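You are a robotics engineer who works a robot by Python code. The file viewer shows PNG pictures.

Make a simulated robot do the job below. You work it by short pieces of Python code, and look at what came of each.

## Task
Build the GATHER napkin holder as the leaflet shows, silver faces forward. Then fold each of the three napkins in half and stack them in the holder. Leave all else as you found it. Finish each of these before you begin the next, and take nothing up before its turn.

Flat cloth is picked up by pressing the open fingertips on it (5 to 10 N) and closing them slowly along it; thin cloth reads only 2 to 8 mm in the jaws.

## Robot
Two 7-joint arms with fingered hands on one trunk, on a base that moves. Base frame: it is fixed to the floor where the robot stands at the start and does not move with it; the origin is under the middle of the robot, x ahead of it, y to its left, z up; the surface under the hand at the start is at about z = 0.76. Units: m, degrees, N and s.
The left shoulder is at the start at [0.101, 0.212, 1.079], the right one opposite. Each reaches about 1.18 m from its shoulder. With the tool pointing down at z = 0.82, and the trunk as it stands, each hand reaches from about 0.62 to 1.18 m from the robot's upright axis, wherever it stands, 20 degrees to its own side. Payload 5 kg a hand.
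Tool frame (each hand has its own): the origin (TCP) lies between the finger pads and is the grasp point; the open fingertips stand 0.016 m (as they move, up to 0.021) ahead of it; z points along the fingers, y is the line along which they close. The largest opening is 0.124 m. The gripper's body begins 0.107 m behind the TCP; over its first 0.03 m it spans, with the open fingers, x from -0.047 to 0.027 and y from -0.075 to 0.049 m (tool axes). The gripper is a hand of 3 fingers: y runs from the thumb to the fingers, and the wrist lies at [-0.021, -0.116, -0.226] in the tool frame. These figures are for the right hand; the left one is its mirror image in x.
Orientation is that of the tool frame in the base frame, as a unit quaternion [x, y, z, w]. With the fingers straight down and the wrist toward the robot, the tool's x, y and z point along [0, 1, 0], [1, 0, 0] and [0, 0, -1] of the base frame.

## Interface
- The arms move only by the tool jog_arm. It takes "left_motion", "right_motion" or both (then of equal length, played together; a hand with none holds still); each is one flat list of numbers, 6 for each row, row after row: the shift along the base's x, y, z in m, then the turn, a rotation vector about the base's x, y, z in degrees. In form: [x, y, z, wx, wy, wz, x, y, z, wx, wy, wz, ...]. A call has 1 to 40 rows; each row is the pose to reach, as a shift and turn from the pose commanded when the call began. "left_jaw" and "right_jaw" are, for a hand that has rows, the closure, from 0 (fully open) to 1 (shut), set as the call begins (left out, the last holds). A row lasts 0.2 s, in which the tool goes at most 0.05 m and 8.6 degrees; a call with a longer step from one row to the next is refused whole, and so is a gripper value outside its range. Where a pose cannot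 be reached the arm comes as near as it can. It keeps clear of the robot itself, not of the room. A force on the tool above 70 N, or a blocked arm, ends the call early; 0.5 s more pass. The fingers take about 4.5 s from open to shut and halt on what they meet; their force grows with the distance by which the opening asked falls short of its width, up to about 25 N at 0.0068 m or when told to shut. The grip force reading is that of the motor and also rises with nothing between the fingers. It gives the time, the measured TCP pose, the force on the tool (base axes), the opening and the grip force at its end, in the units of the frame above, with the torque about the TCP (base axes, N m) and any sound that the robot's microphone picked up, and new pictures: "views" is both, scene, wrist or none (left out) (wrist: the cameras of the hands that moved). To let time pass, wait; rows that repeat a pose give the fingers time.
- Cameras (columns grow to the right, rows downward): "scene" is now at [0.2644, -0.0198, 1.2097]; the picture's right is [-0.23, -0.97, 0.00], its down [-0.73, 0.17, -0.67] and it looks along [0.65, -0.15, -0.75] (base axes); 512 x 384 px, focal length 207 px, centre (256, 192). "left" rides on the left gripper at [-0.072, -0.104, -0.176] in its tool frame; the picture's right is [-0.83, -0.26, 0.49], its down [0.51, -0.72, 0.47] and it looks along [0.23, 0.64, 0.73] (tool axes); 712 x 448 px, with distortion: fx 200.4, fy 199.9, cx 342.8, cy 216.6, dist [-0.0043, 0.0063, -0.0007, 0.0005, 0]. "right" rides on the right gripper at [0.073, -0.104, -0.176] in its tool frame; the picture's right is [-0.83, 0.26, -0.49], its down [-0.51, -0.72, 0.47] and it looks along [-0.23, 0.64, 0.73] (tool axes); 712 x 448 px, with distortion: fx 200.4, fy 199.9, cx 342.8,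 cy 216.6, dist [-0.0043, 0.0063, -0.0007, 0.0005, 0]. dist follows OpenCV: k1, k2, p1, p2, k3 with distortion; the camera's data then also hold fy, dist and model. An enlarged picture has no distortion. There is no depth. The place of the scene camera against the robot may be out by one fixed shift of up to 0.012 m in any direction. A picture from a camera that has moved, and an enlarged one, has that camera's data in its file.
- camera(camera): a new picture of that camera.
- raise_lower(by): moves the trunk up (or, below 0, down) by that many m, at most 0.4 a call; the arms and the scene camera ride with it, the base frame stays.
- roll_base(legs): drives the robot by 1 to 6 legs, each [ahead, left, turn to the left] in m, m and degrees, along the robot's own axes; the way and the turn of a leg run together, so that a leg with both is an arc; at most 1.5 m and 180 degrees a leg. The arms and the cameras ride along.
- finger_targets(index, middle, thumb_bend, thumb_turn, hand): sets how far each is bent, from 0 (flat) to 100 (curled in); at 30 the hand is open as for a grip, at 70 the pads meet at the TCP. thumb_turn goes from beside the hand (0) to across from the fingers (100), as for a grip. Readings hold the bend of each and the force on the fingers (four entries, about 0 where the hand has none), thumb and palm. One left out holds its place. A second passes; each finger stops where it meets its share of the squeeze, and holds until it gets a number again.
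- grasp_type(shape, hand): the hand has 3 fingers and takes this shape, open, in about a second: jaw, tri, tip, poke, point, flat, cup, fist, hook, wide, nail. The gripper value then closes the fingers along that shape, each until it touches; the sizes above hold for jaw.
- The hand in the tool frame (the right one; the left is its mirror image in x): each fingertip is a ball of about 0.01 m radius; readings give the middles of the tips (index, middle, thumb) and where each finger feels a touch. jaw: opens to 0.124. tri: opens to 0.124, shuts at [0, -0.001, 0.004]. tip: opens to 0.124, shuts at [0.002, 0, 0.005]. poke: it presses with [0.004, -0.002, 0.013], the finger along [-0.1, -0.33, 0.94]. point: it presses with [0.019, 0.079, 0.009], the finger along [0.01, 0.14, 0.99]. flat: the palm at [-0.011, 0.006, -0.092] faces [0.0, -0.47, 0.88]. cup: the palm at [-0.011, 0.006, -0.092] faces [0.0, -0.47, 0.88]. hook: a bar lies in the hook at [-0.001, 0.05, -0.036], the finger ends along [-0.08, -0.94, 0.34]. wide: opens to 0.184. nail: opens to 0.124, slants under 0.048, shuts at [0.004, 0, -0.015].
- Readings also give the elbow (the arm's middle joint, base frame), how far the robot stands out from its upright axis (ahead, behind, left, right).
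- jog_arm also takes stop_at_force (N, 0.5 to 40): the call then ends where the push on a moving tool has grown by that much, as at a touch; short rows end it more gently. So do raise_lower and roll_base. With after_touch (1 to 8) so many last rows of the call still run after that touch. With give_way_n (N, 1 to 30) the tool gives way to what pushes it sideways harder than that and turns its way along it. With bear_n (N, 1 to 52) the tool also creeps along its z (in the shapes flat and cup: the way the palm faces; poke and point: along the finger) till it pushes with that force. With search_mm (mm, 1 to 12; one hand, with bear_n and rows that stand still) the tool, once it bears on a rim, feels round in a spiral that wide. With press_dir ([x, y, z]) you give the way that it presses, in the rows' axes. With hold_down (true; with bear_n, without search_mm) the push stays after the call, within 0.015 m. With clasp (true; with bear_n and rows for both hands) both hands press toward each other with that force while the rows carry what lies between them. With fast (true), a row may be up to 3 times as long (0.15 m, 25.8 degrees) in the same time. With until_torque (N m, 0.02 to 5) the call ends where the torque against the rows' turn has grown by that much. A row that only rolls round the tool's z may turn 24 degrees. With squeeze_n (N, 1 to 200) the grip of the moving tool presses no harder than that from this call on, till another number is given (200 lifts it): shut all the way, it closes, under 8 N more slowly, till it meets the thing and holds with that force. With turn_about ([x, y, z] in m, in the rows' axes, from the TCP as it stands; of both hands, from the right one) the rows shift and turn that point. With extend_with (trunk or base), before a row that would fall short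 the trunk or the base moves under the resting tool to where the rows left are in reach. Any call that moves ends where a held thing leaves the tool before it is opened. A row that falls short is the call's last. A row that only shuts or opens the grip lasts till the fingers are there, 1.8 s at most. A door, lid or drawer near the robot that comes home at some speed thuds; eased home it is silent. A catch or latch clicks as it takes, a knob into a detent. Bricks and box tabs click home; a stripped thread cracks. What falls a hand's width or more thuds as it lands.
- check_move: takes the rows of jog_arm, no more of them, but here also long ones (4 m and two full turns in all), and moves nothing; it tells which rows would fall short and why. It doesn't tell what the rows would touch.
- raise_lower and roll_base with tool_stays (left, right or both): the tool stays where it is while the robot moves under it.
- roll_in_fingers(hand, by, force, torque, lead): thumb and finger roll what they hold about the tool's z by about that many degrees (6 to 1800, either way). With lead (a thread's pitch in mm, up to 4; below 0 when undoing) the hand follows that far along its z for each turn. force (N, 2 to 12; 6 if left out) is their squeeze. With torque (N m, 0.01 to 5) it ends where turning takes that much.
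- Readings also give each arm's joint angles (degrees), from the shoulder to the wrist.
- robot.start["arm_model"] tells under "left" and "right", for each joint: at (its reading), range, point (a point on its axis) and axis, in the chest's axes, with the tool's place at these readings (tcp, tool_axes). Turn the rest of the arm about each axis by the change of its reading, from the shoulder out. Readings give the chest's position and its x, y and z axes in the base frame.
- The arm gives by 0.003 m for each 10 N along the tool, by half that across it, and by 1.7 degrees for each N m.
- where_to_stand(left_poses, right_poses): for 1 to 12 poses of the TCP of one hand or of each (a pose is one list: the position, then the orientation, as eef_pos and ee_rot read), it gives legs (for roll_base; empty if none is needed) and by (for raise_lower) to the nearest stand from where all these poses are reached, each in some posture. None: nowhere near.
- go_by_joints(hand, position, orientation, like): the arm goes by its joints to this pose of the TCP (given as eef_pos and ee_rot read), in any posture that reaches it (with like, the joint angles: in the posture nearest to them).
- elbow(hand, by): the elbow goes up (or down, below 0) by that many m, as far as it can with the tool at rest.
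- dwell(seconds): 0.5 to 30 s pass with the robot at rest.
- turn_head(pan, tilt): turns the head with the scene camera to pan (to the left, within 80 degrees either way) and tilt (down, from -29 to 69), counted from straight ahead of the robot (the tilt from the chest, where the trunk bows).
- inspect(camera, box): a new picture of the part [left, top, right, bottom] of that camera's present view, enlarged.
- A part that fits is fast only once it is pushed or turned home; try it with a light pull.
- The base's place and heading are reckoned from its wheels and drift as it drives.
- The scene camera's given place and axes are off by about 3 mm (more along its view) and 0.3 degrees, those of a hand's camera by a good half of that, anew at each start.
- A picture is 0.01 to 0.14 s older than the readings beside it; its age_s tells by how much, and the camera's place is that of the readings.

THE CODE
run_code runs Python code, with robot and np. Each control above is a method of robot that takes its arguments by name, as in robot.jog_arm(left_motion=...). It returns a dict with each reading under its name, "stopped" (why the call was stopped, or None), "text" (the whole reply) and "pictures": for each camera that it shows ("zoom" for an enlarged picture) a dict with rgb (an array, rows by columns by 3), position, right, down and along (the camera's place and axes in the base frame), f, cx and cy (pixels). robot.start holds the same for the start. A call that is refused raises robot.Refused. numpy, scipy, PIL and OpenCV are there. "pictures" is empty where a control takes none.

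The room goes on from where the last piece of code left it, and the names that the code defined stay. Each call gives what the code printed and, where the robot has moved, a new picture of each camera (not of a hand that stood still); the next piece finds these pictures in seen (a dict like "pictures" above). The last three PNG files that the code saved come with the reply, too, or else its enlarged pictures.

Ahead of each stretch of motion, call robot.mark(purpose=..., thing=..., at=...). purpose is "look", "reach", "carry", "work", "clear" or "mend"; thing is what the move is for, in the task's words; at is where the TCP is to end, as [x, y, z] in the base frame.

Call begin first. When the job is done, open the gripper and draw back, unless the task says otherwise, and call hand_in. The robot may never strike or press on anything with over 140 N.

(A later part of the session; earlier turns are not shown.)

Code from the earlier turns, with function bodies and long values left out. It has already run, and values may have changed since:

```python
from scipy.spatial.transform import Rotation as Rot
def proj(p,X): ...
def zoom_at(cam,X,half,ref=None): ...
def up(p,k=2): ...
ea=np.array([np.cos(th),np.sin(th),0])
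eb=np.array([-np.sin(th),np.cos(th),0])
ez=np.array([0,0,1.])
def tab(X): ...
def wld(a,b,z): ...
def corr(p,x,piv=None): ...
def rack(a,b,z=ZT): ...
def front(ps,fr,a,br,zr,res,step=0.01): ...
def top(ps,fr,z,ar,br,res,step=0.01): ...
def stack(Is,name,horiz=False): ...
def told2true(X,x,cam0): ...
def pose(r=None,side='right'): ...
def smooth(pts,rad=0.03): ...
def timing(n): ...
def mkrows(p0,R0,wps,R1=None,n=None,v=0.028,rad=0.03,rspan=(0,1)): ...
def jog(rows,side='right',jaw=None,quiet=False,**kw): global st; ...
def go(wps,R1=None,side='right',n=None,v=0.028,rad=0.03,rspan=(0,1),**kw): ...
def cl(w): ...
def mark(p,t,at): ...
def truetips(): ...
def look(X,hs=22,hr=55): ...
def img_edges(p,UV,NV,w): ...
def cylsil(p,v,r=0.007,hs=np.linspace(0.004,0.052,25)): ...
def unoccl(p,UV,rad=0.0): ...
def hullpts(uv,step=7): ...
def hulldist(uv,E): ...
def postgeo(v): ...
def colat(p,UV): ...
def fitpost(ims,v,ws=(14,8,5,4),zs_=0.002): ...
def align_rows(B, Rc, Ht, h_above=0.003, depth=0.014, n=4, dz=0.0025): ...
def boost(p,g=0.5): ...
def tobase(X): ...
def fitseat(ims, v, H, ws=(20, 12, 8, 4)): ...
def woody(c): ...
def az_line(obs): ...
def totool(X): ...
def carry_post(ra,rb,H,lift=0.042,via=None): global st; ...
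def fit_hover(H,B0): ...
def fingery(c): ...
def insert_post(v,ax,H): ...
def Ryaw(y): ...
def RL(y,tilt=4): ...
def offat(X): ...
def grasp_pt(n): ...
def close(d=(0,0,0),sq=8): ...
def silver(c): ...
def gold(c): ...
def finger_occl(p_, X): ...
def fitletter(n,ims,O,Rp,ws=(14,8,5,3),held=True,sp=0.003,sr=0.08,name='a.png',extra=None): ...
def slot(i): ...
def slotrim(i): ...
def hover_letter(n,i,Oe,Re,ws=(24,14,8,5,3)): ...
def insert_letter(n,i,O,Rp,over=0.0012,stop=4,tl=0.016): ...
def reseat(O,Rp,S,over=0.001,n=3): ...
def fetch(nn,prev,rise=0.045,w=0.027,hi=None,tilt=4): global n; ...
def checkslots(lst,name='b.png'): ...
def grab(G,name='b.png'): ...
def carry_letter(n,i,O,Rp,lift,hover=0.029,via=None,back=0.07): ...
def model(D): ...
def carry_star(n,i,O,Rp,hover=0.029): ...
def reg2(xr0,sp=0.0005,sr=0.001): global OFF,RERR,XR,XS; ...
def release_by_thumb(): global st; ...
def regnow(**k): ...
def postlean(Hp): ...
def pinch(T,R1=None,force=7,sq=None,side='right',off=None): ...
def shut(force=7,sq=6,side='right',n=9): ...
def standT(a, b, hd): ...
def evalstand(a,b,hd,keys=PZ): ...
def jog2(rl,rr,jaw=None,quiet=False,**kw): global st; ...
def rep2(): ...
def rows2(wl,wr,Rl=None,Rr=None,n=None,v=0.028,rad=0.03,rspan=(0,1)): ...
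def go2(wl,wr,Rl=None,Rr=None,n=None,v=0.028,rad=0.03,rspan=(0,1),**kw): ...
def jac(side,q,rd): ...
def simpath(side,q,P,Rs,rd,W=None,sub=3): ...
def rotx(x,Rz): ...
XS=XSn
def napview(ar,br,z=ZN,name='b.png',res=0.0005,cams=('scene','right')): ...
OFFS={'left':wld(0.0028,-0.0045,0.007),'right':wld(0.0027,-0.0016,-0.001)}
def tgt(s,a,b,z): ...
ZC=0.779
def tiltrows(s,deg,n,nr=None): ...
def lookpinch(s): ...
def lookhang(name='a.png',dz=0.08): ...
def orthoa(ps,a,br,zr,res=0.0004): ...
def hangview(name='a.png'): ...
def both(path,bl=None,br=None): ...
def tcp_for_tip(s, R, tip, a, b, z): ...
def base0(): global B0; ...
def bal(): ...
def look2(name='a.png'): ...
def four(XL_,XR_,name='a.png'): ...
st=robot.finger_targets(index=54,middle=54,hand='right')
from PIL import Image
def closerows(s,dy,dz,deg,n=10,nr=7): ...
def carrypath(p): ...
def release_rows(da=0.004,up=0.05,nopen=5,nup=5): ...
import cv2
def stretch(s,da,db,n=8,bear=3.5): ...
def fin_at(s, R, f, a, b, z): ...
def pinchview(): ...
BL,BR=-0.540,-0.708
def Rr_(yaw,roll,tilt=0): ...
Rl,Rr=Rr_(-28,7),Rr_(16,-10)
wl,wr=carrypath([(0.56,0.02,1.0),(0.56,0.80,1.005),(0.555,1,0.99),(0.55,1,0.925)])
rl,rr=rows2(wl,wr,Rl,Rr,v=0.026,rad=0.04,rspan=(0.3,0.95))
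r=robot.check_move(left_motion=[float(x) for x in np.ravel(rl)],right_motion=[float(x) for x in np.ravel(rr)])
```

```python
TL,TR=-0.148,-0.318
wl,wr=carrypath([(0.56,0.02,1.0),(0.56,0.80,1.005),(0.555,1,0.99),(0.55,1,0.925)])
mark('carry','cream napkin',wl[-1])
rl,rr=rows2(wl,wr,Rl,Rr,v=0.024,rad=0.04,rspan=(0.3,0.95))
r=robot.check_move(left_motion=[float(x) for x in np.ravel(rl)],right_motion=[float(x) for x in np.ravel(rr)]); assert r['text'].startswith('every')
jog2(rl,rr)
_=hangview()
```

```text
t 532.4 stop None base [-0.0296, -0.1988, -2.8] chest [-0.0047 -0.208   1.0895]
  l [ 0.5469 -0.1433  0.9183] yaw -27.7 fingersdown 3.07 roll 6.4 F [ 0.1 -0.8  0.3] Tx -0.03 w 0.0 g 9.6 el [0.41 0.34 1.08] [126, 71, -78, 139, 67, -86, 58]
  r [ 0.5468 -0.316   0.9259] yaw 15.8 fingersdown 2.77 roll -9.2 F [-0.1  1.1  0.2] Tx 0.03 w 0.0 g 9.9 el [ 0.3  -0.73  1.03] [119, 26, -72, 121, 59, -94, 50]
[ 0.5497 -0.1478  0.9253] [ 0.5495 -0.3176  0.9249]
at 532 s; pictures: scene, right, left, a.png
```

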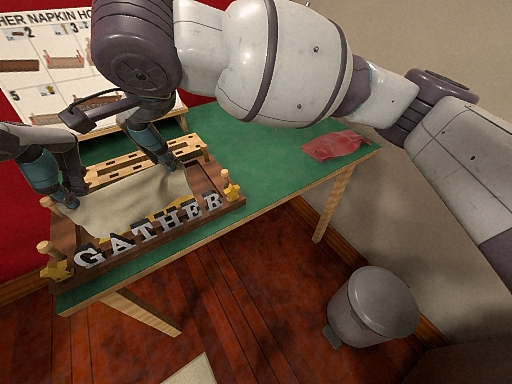

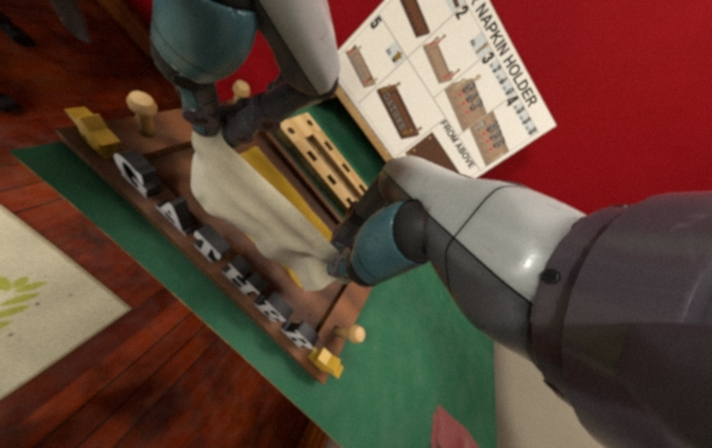

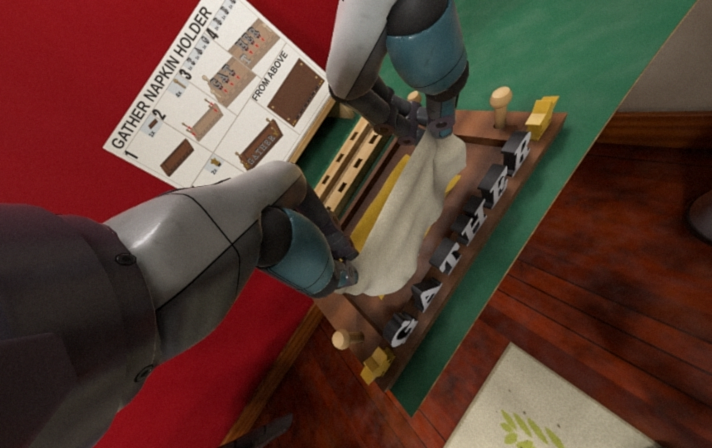

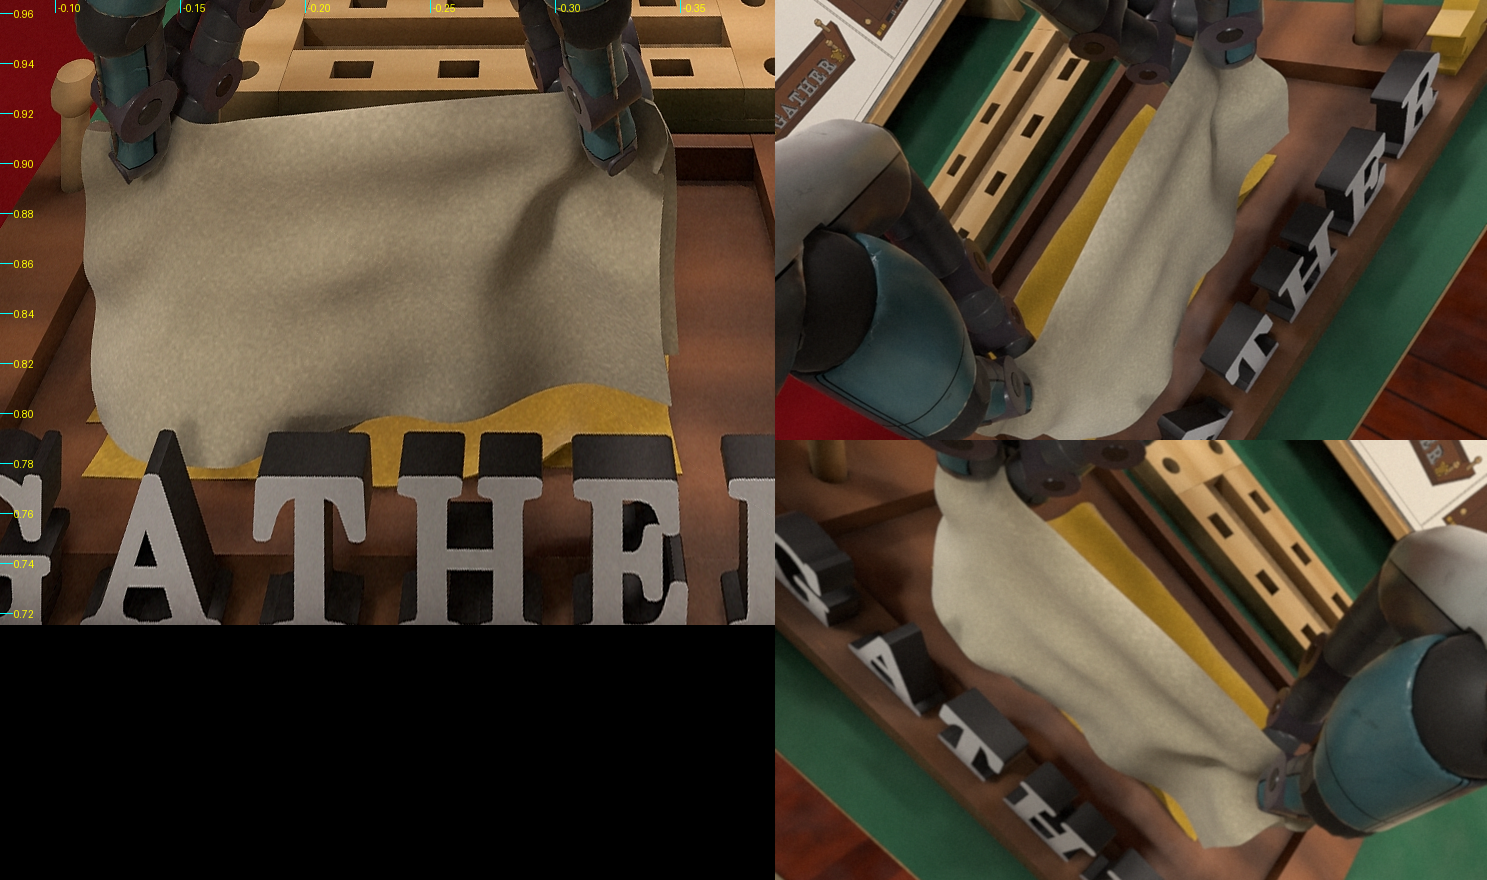

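```python
c=wld(0.55,-0.13,0.83)
a=zoom_at('scene',c,60); b=zoom_at('left',c,100); d_=zoom_at('right',c,100)
stack([up(a,1.2)['rgb'],b['rgb'],d_['rgb']],'a.png',True)
napview((0.47,0.64),(-0.38,-0.07),z=0.81,name='b.png',res=0.0005,cams=('scene','left','right'))
```

```text
at 532 s; pictures: b.png
```

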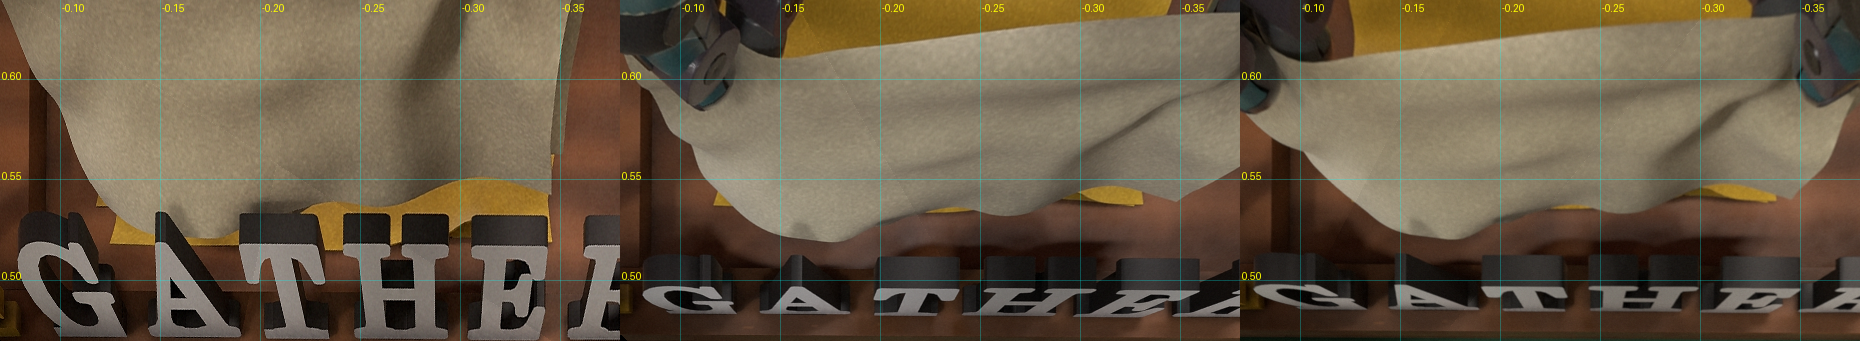

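```python
LAY=[(0.544,0.899),(0.562,0.885),(0.592,0.864),(0.623,0.836),(0.641,0.814),(0.649,0.802)]
wl,wr=both(LAY,TL+0.001,TR-0.001)
mark('carry','cream napkin',wl[-1])
rl,rr=rows2(wl,wr,Rr_(-24,3),Rr_(16,-4),n=17,rad=0.02,rspan=(0.4,1))
r=robot.check_move(left_motion=[float(x) for x in np.ravel(rl)],right_motion=[float(x) for x in np.ravel(rr)]); print(len(rl),r['text'][:100])
assert r['text'].startswith('every')
jog2(rl,rr)
napview((0.50,0.72),(-0.42,-0.06),z=0.779,name='b.png',res=0.00056,cams=('scene','left','right'))
```

```text
17 every row is in reach
left fingertips at the last pose, as now bent (base frame): [[0.66, 0.039, 0.7
t 536.3 stop None base [-0.0296, -0.1989, -2.8] chest [-0.0042 -0.2083  1.0887]
  l [ 0.6464 -0.1427  0.7941] yaw -24.2 fingersdown 1.34 roll 3.0 F [ 0.  -0.6  0.6] Tx -0.0 w 0.0 g 10.1 el [0.41 0.33 1.04] [114, 70, -84, 127, 52, -70, 57]
  r [ 0.6472 -0.3182  0.803 ] yaw 16.2 fingersdown 1.23 roll -4.2 F [-0.3  0.9  0.2] Tx 0.0 w 0.0 g 9.9 el [ 0.29 -0.71  0.96] [110, 24, -76, 107, 50, -77, 43]
at 536 s; pictures: scene, right, left, b.png
```

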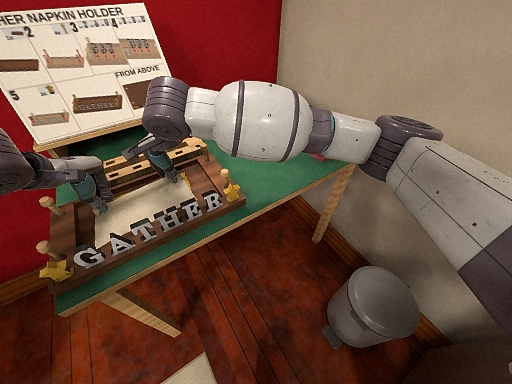

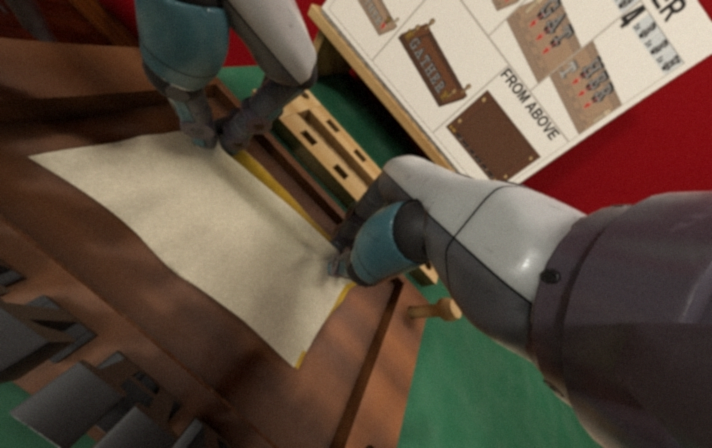

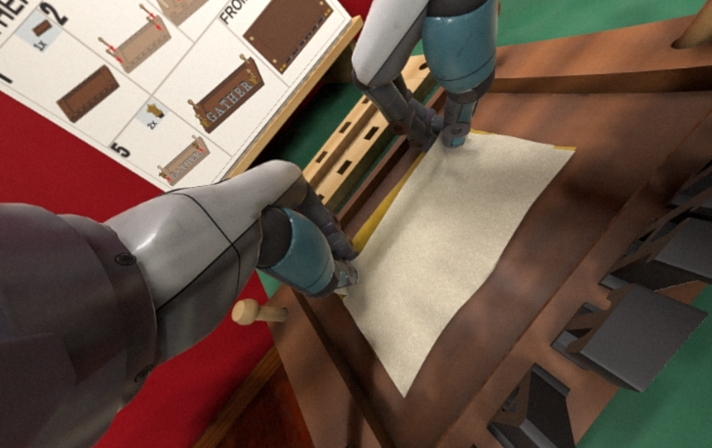

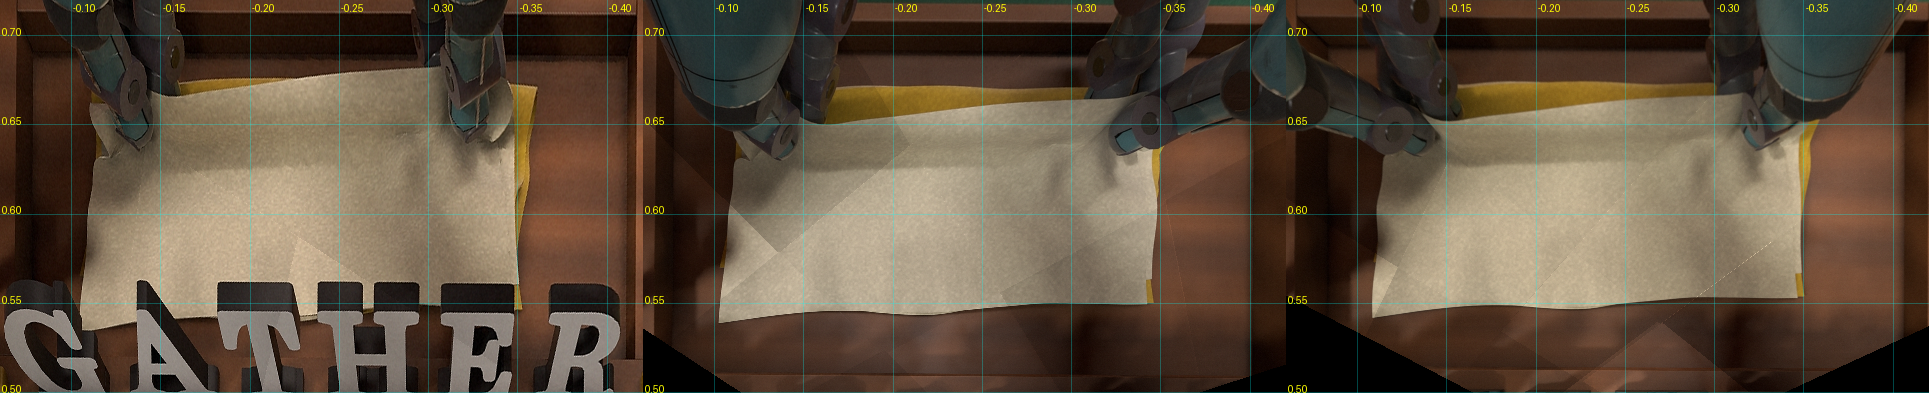

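```python
mark('clear','cream napkin',pose(st,'left')[0]+[0,0,0.06])
jog2(release_rows(0.008,0.06),release_rows(0.004,0.06),jaw=(cl(0.030),cl(0.030)))
napview((0.50,0.72),(-0.42,-0.06),z=0.779,name='b.png',res=0.00056,cams=('scene','left','right'))
napview((0.44,0.66),(-1.03,-0.73),z=0.765,name='c.png',res=0.0004,cams=('scene',))
```

```text
t 538.8 stop None base [-0.0296, -0.1989, -2.8] chest [-0.0046 -0.2082  1.0897]
  l [ 0.6546 -0.1426  0.8545] yaw -24.2 fingersdown 1.18 roll 3.0 F [0.3 0.7 0.1] Tx 0.0 w 0.0312 g 0.0 el [0.41 0.33 1.06] [119, 70, -81, 126, 59, -74, 54]
  r [ 0.6509 -0.3176  0.8627] yaw 16.2 fingersdown 1.08 roll -4.2 F [-0.1 -0.3  0.2] Tx 0.01 w 0.0295 g 0.1 el [ 0.31 -0.71  0.99] [114, 24, -74, 106, 54, -80, 42]
at 539 s; pictures: scene, right, left, b.png, c.png
```

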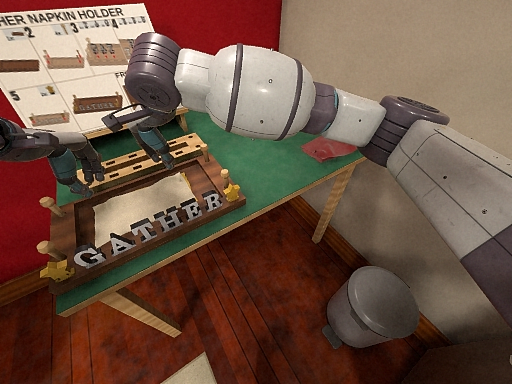

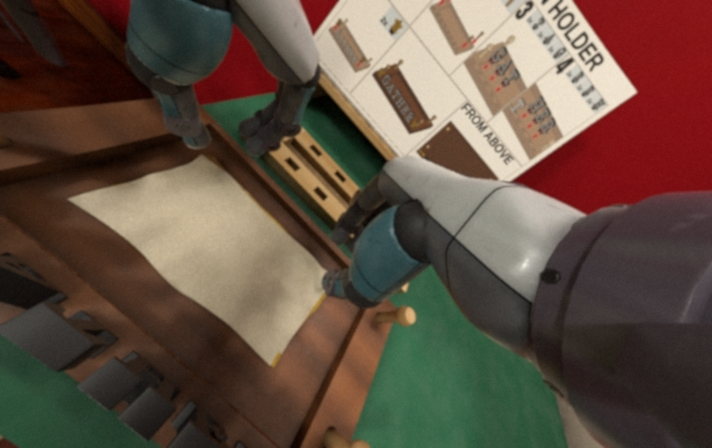

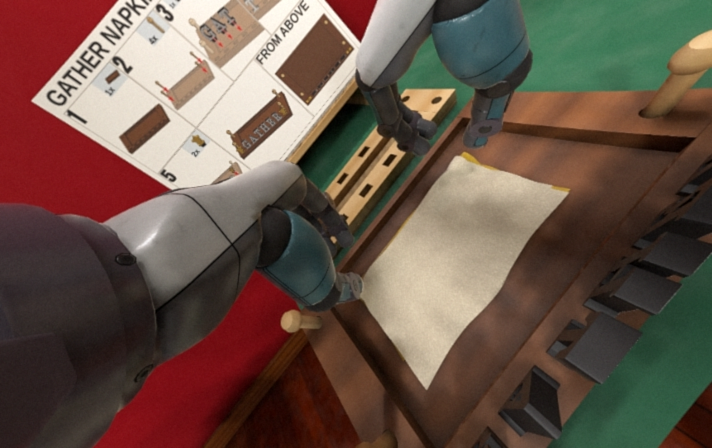

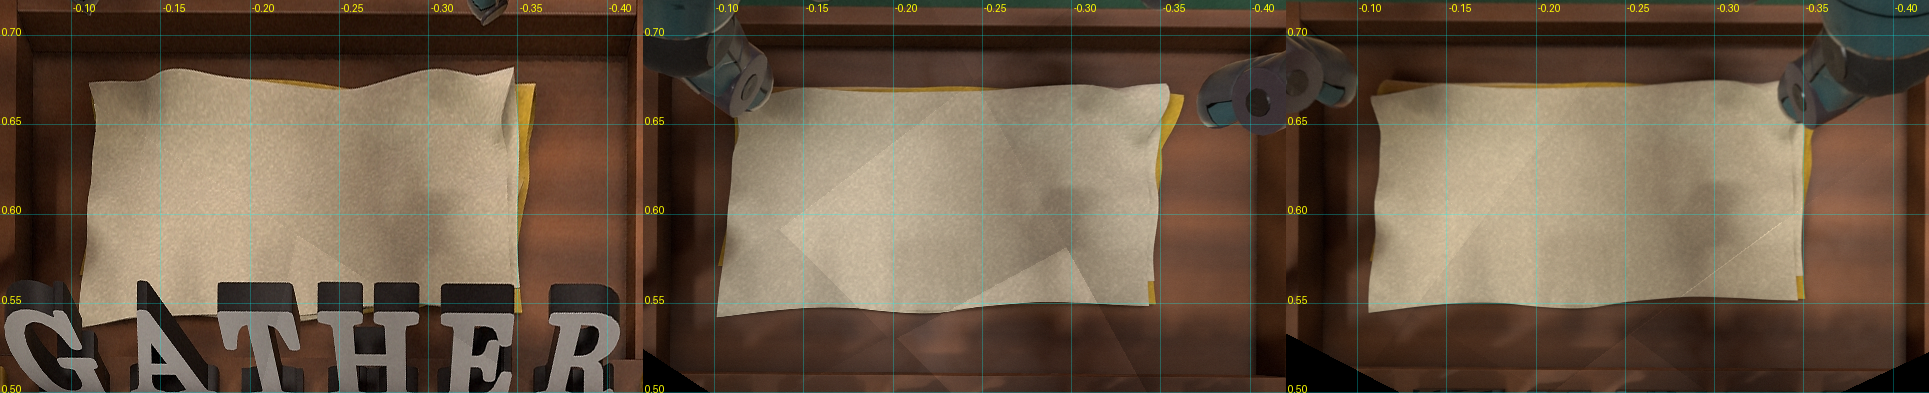

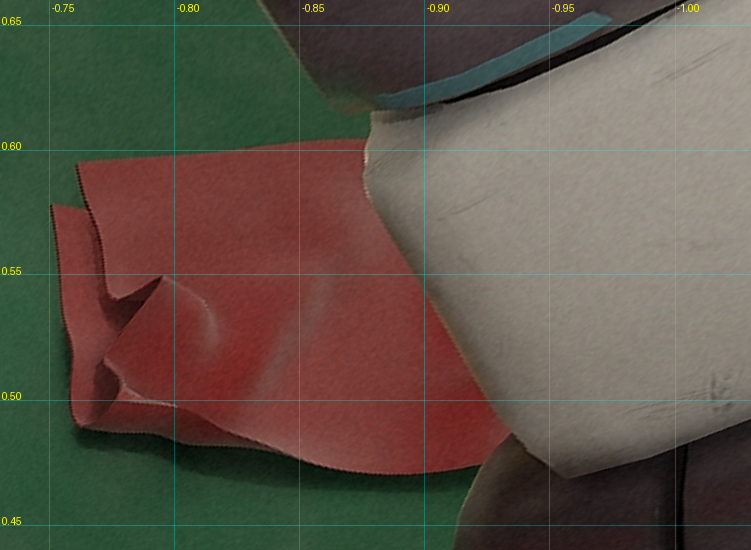

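```python
BL,BR=-0.797,-0.957
wl=[tgt('left',0.645,-0.17,0.91),tgt('left',0.58,-0.48,0.92),tgt('left',0.515,BL+0.02,0.905),tgt('left',0.50,BL,0.865)]
wr=[tgt('right',0.645,-0.345,0.91),tgt('right',0.58,-0.65,0.92),tgt('right',0.515,BR+0.02,0.905),tgt('right',0.50,BR,0.865)]
mark('reach','pink napkin',wl[-1])
rl,rr=rows2(wl,wr,RL(-26,0),RL(-10,0),v=0.036,rad=0.04,rspan=(0.1,0.85))
r=robot.check_move(left_motion=[float(x) for x in np.ravel(rl)],right_motion=[float(x) for x in np.ravel(rr)]); print(len(rl),r['text'][:400])
pl=pose(st,'left')[0]; pr=pose(st,'right')[0]
print(np.array([np.r_[tab(pl+a[:3]+OFFS['left']),tab(pr+b[:3]+OFFS['right'])] for a,b in zip(rl,rr)]).round(3)[:9])
assert r['text'].startswith('every')
jog2(rl,rr,jaw=(cl(0.04),cl(0.04)))
napview((0.44,0.66),(-1.04,-0.72),z=0.765,name='b.png',res=0.0005,cams=('scene','left','right'))
```

```text
20 every row is in reach
left fingertips at the last pose, as now bent (base frame): [[0.725, -0.632, 0.854], [0.729, -0.607, 0.853], [0.676, -0.615, 0.855]]
right fingertips at the last pose, as now bent (base frame): [[0.772, -0.764, 0.861], [0.774, -0.788, 0.861], [0.722, -0.778, 0.863]]
[[ 0.654 -0.154  0.875  0.651 -0.326  0.875]
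 [ 0.649 -0.163  0.893  0.648 -0.336  0.892]
 [ 0.643 -0.184  0.907  0.643 -0.357  0.906]
 [ 0.636 -0.214  0.911  0.636 -0.386  0.911]
 [ 0.628 -0.249  0.913  0.629 -0.421  0.912]
 [ 0.62  -0.289  0.914  0.621 -0.46   0.914]
 [ 0.611 -0.331  0.915  0.612 -0.501  0.915]
 [ 0.602 -0.376  0.917  0.602 -0.545  0.917]
 [ 0.592 -0.423  0.918  0.593 -0.591  0.918]]
t 543.2 stop None base [-0.0295, -0.1989, -2.8] chest [-0.0046 -0.2083  1.0901]
  l [ 0.4972 -0.7925  0.8577] yaw -25.8 fingersdown 0.24 roll -0.1 F [0.4 0.6 0. ] Tx 0.0 w 0.0405 g 0.1 el [ 0.48 -0.29  1.08] [127, -11, -90, 74, 54, -83, 80]
  r [ 0.497  -0.956   0.8663] yaw -10.2 fingersdown -0.09 roll 0.1 F [-0.3 -0.5  0.1] Tx 0.0 w 0.0393 g 0.1 el [-0.06 -0.89  1.03] [105, 73, -60, 91, 80, -62, 7]
at 543 s; pictures: scene, right, left, b.png
```

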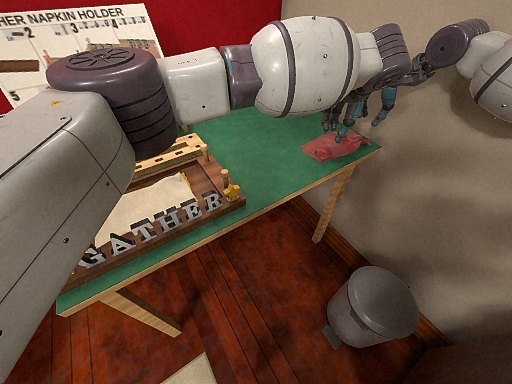

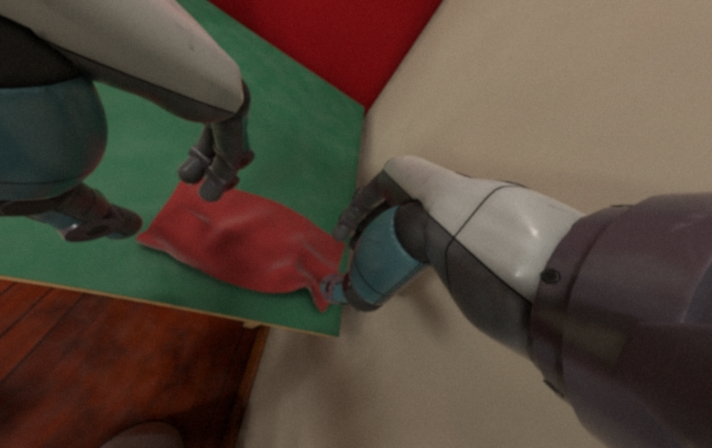

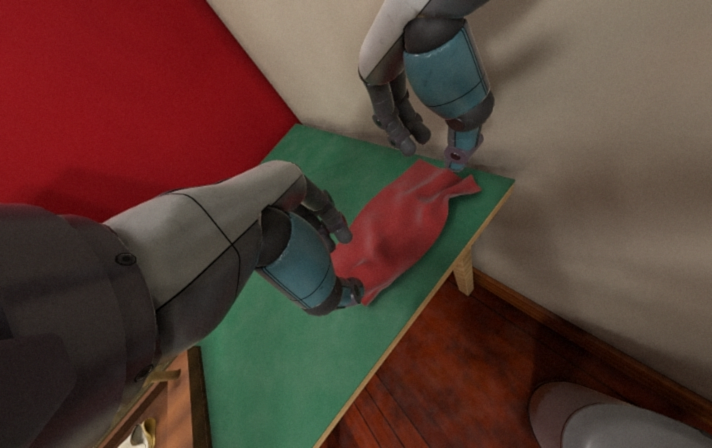

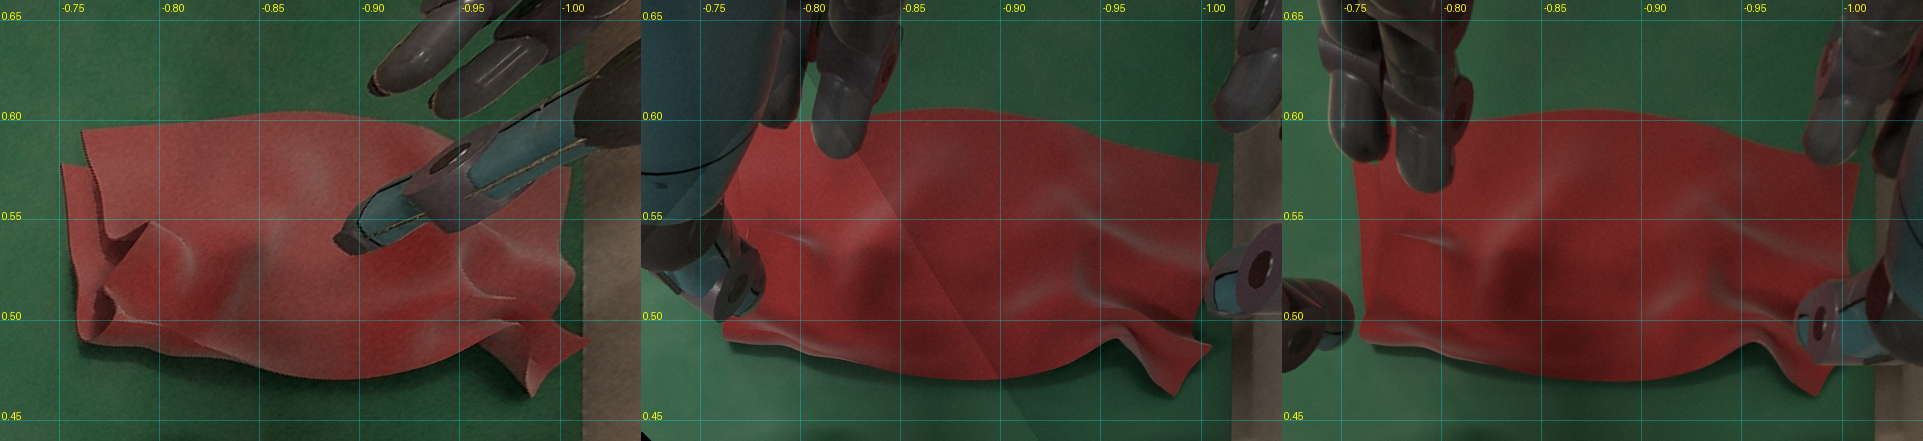

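```python
cr=wld(0.52,-0.965,0.768); cl_=wld(0.525,-0.785,0.768)
def br_(I,g=1.5): return np.clip(255*(np.asarray(I)/255.)**(1/g),0,255).astype(np.uint8)
a=zoom_at('scene',cr,30); b=zoom_at('left',cr,70); c=zoom_at('right',cr,100)
stack([br_(up(a,1.25)['rgb']),br_(b['rgb'])],'a.png',True)
a2=zoom_at('scene',cl_,34); c2=zoom_at('right',cl_,80)
stack([br_(up(a2,1.25)['rgb']),br_(c2['rgb'])],'b.png',True)
Image.fromarray(br_(c['rgb'])).save('c.png')
```

```text
at 543 s; pictures: a.png, b.png, c.png
```

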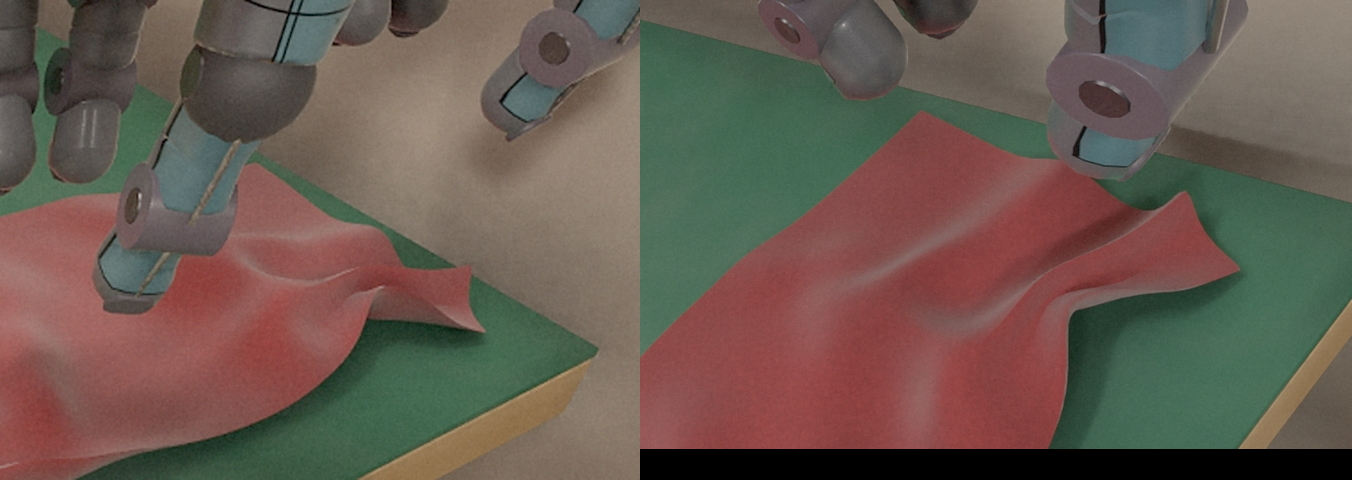

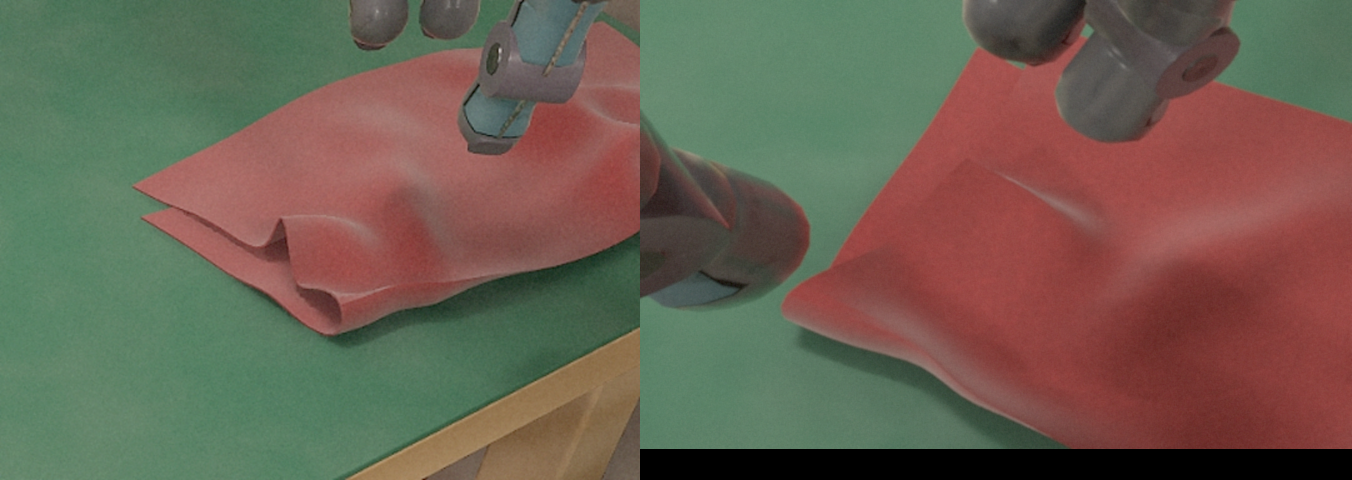

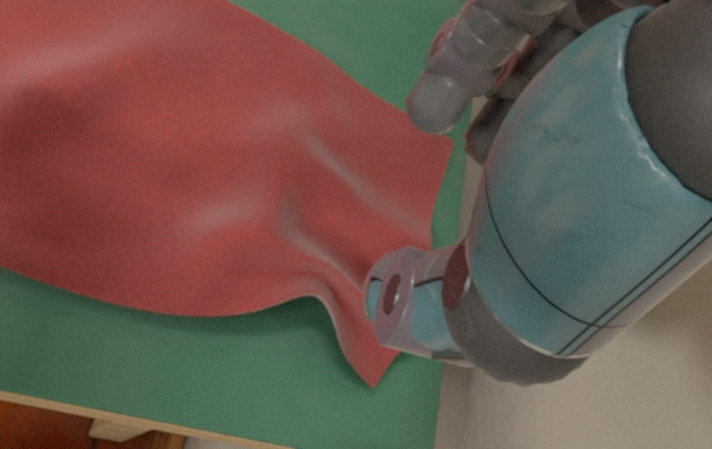

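```python
z=corr(zoom_at('scene',wld(0.535,-0.765,0.77),34),XS)
def orthob(p,b,ar,zr,res=0.00015):
    as_=np.arange(ar[0],ar[1],res); zs=np.arange(zr[1],zr[0],-res); A_,Z_=np.meshgrid(as_,zs)
    P=A_[...,None]*ea+b*eb+Z_[...,None]*ez; uv=proj(p,P).astype(np.float32)
    I=br_(cv2.remap(np.asarray(p['rgb']).astype(np.uint8),uv[...,0]-0.5,uv[...,1]-0.5,cv2.INTER_CUBIC)).copy()
    for a in np.arange(np.ceil(ar[0]*100)/100,ar[1],0.01):
        c=int((a-ar[0])/res); cv2.line(I,(c,0),(c,14),(0,255,255),1); cv2.putText(I,f'{a:.2f}',(c-12,26),0,0.4,(255,255,0))
    for q in np.arange(np.ceil(zr[0]*100)/100,zr[1],0.01):
        c=int((zr[1]-q)/res); cv2.line(I,(0,c),(14,c),(0,255,255),1); cv2.putText(I,f'{q:.2f}',(16,c+4),0,0.4,(255,255,0))
    return I
Image.fromarray(orthob(z,-0.762,(0.46,0.62),(0.74,0.81))).save('a.png')
napview((0.46,0.62),(-0.85,-0.73),z=0.78,name='b.png',res=0.00022,cams=('scene','right'))
I=Image.open('b.png'); Image.fromarray(br_(np.array(I.convert('RGB')))).save('b.png')
```

```text
at 543 s; pictures: a.png, b.png
```

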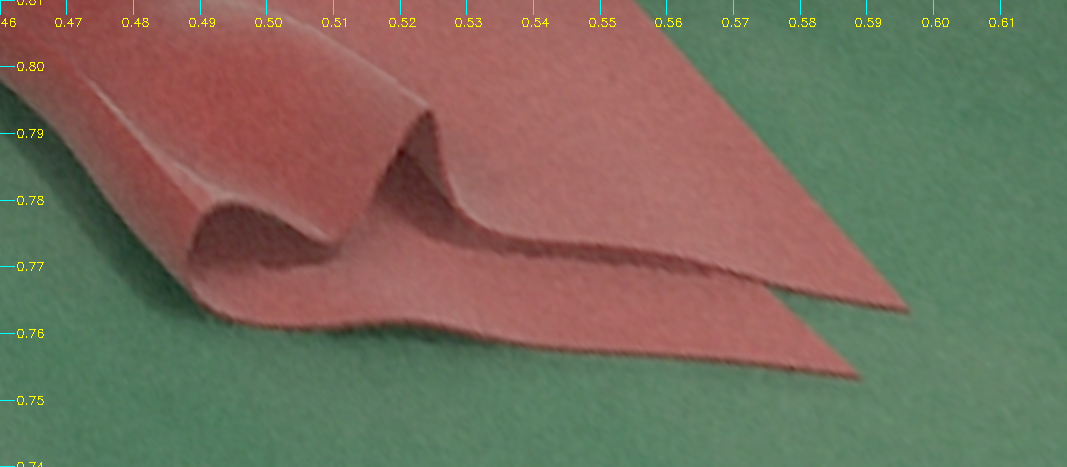

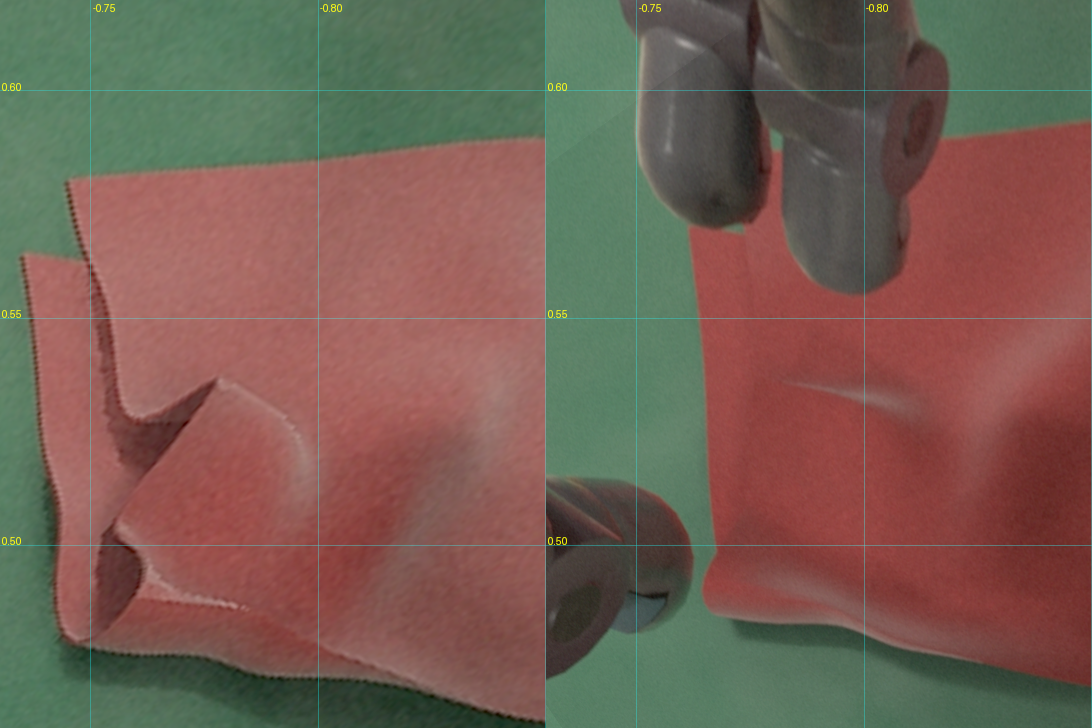

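```python
Rl,Rr=RL(-26,-0.1),RL(-11,0.2)
fl=np.array([0.003,0.030,0.005]); fr=np.array([-0.004,0.030,0.005])
pl=fin_at('left',Rl,fl,0.526,-0.800,ZC+0.003); pr=fin_at('right',Rr,fr,0.519,-0.966,ZC+0.003)
mark('reach','pink napkin',pl)
rl,rr=rows2([pl+[0,0,0.04],pl],[pr+[0,0,0.04],pr],Rl,Rr,n=8,rad=0.02,rspan=(0,0.7))
r=robot.check_move(left_motion=[float(x) for x in np.ravel(rl)],right_motion=[float(x) for x in np.ravel(rr)]); print(len(rl),r['text'][:100])
assert r['text'].startswith('every')
jog2(rl,rr); base0()
def pinchview():
    pl,_=pose(st,'left'); pr,_=pose(st,'right')
    a=zoom_at('right',pl,80); b=zoom_at('left',pr,80); c=zoom_at('scene',(pl+pr)/2+0.02*ea,56)
    stack([br_(a['rgb']),br_(b['rgb'])],'a.png',True)
    Image.fromarray(br_(c['rgb'])).resize((1024,768),Image.BICUBIC).save('b.png')
pinchview()
```

```text
8 every row is in reach
left fingertips at the last pose, as now bent (base frame): [[0.725, -0.626, 0
t 545.2 stop None base [-0.0296, -0.1989, -2.8] chest [-0.0045 -0.2083  1.089 ]
  l [ 0.4946 -0.7849  0.7749] yaw -25.9 fingersdown 0.07 roll -0.1 F [0.4 1.  0.3] Tx 0.0 w 0.0405 g 0.0 el [ 0.48 -0.28  1.03] [121, -10, -93, 75, 48, -81, 83]
  r [ 0.4882 -0.9549  0.783 ] yaw -11.2 fingersdown -0.16 roll -0.0 F [ 0.  -0.3  0.2] Tx 0.05 w 0.0393 g 0.0 el [-0.07 -0.89  1.01] [98, 74, -62, 92, 77, -53, 9]
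at 545 s; pictures: scene, right, left, a.png, b.png
```

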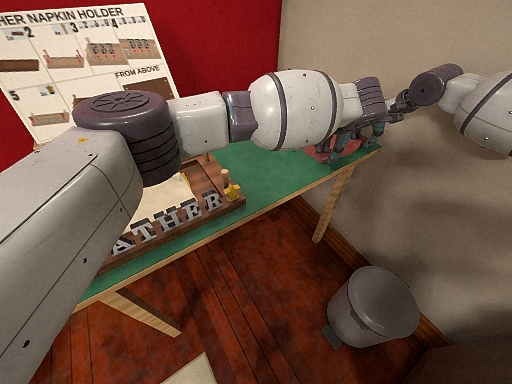

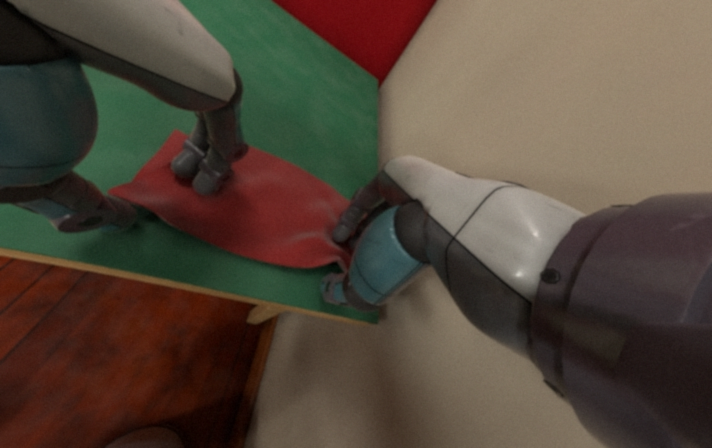

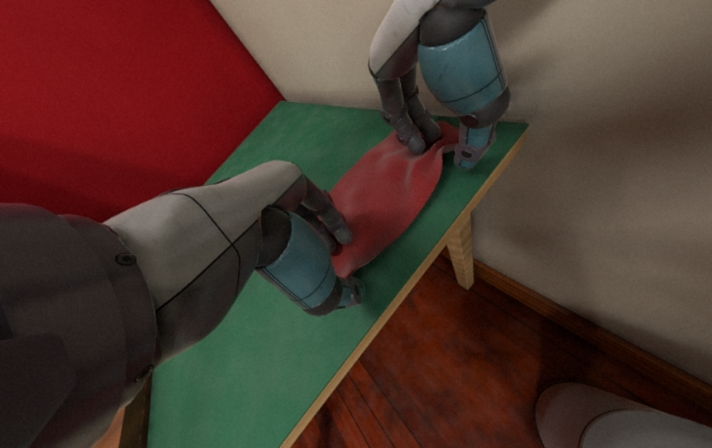

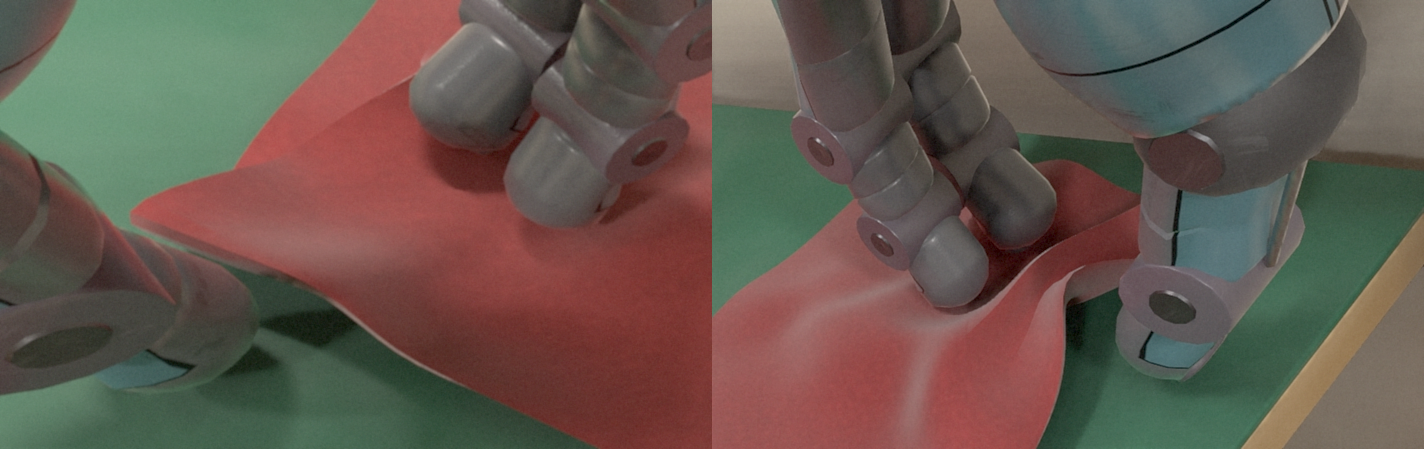

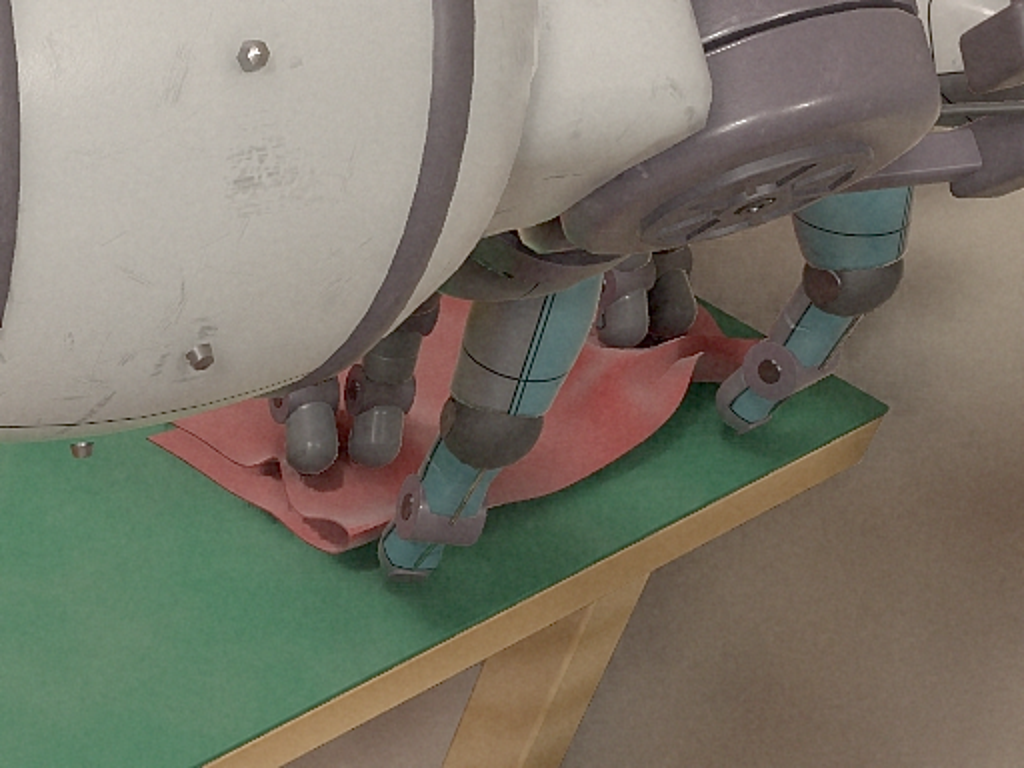

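```python
jog2([[0,0,-0.0018,0,0,0],[0,0,-0.0026,0,0,0]],[[0,0,-0.002,0,0,0],[0,0,-0.003,0,0,0]])
bal()
```

```text
t 546.1 stop None base [-0.0296, -0.1989, -2.8] chest [-0.0047 -0.2082  1.089 ]
  l [ 0.4945 -0.7849  0.7732] yaw -25.9 fingersdown 0.15 roll -0.2 F [0.1 0.5 0.7] Tx -0.01 w 0.0405 g 0.0 el [ 0.48 -0.28  1.03] [121, -10, -93, 75, 48, -80, 83]
  r [ 0.4881 -0.9543  0.7801] yaw -11.2 fingersdown -0.16 roll -0.0 F [ 0.1 -0.3  1.2] Tx 0.0 w 0.0395 g 0.0 el [-0.07 -0.89  1.01] [97, 74, -62, 92, 76, -53, 9]
   left Fz 0.4 cop y mm 29 [[-0.0095, 0.03, 0.0056], [0.016, 0.0305, 0.0049], [0.0001, -0.0308, 0.0034]] [0.0, 0.0, 0.0, 0.1, 0.0, 0.0] None
   right Fz 1.0 cop y mm -1 [[0.0093, 0.0301, 0.0047], [-0.0156, 0.029, 0.0049], [0.0004, -0.0309, 0.0026]] [0.0, 0.0, 0.0, 0.0, 0.0, 0.0] None
at 546 s; pictures: scene
```

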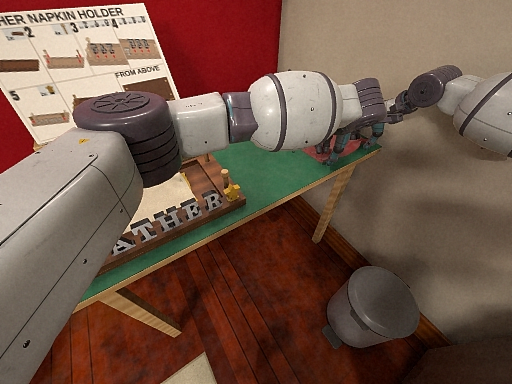

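```python
mark('work','pink napkin',pose(st,'left')[0]-0.012*ea-0.008*eb)
n=11; u=np.minimum(np.arange(1,n+1)/7,1); uz=np.minimum(np.arange(1,n+1)/1.5,1)
rl=tiltrows('left',0.1,n,7); rl[:,:3]=np.outer(u,-0.0115*ea-0.008*eb)+np.outer(uz,[0,0,-0.0012])
rr=tiltrows('right',0.2,n,7); rr[:,:3]=np.outer(u,0.002*ea-0.003*eb)+np.outer(uz,[0,0,-0.0004])
jog2(rl,rr,jaw=(1.0,1.0),squeeze_n=10)
bal(); pinchview()
```

```text
t 548.7 stop None base [-0.0296, -0.1989, -2.8] chest [-0.005  -0.2076  1.0896]
  l [ 0.4832 -0.7932  0.7736] yaw -25.9 fingersdown -0.01 roll -0.2 F [ 0.8 -0.1  4.9] Tx -0.06 w 0.0 g 10.3 el [ 0.47 -0.29  1.03] [120, -11, -93, 74, 48, -81, 84]
  r [ 0.4897 -0.9574  0.7804] yaw -11.2 fingersdown -0.00 roll 0.0 F [-0.2  0.3  2.2] Tx 0.05 w 0.0 g 10.1 el [-0.07 -0.89  1.02] [99, 74, -64, 91, 77, -53, 9]
   left Fz 4.6 cop y mm 13 [[-0.0078, 0.0098, 0.0056], [0.0156, 0.0113, 0.004], [0.0008, -0.0069, 0.0043]] [0.1, 0.0, 0.0, 0.0, 0.1, 0.0] [0.81, 0.9, 4.58]
   right Fz 2.0 cop y mm -25 [[0.0089, 0.0052, 0.0053], [-0.016, 0.0056, 0.0049], [0.0004, -0.0129, 0.0042]] [0.0, 0.0, 0.1, 0.0, 0.5, 0.1] [0.22, 0.11, 2.44]
at 549 s; pictures: scene, right, left, a.png, b.png
```

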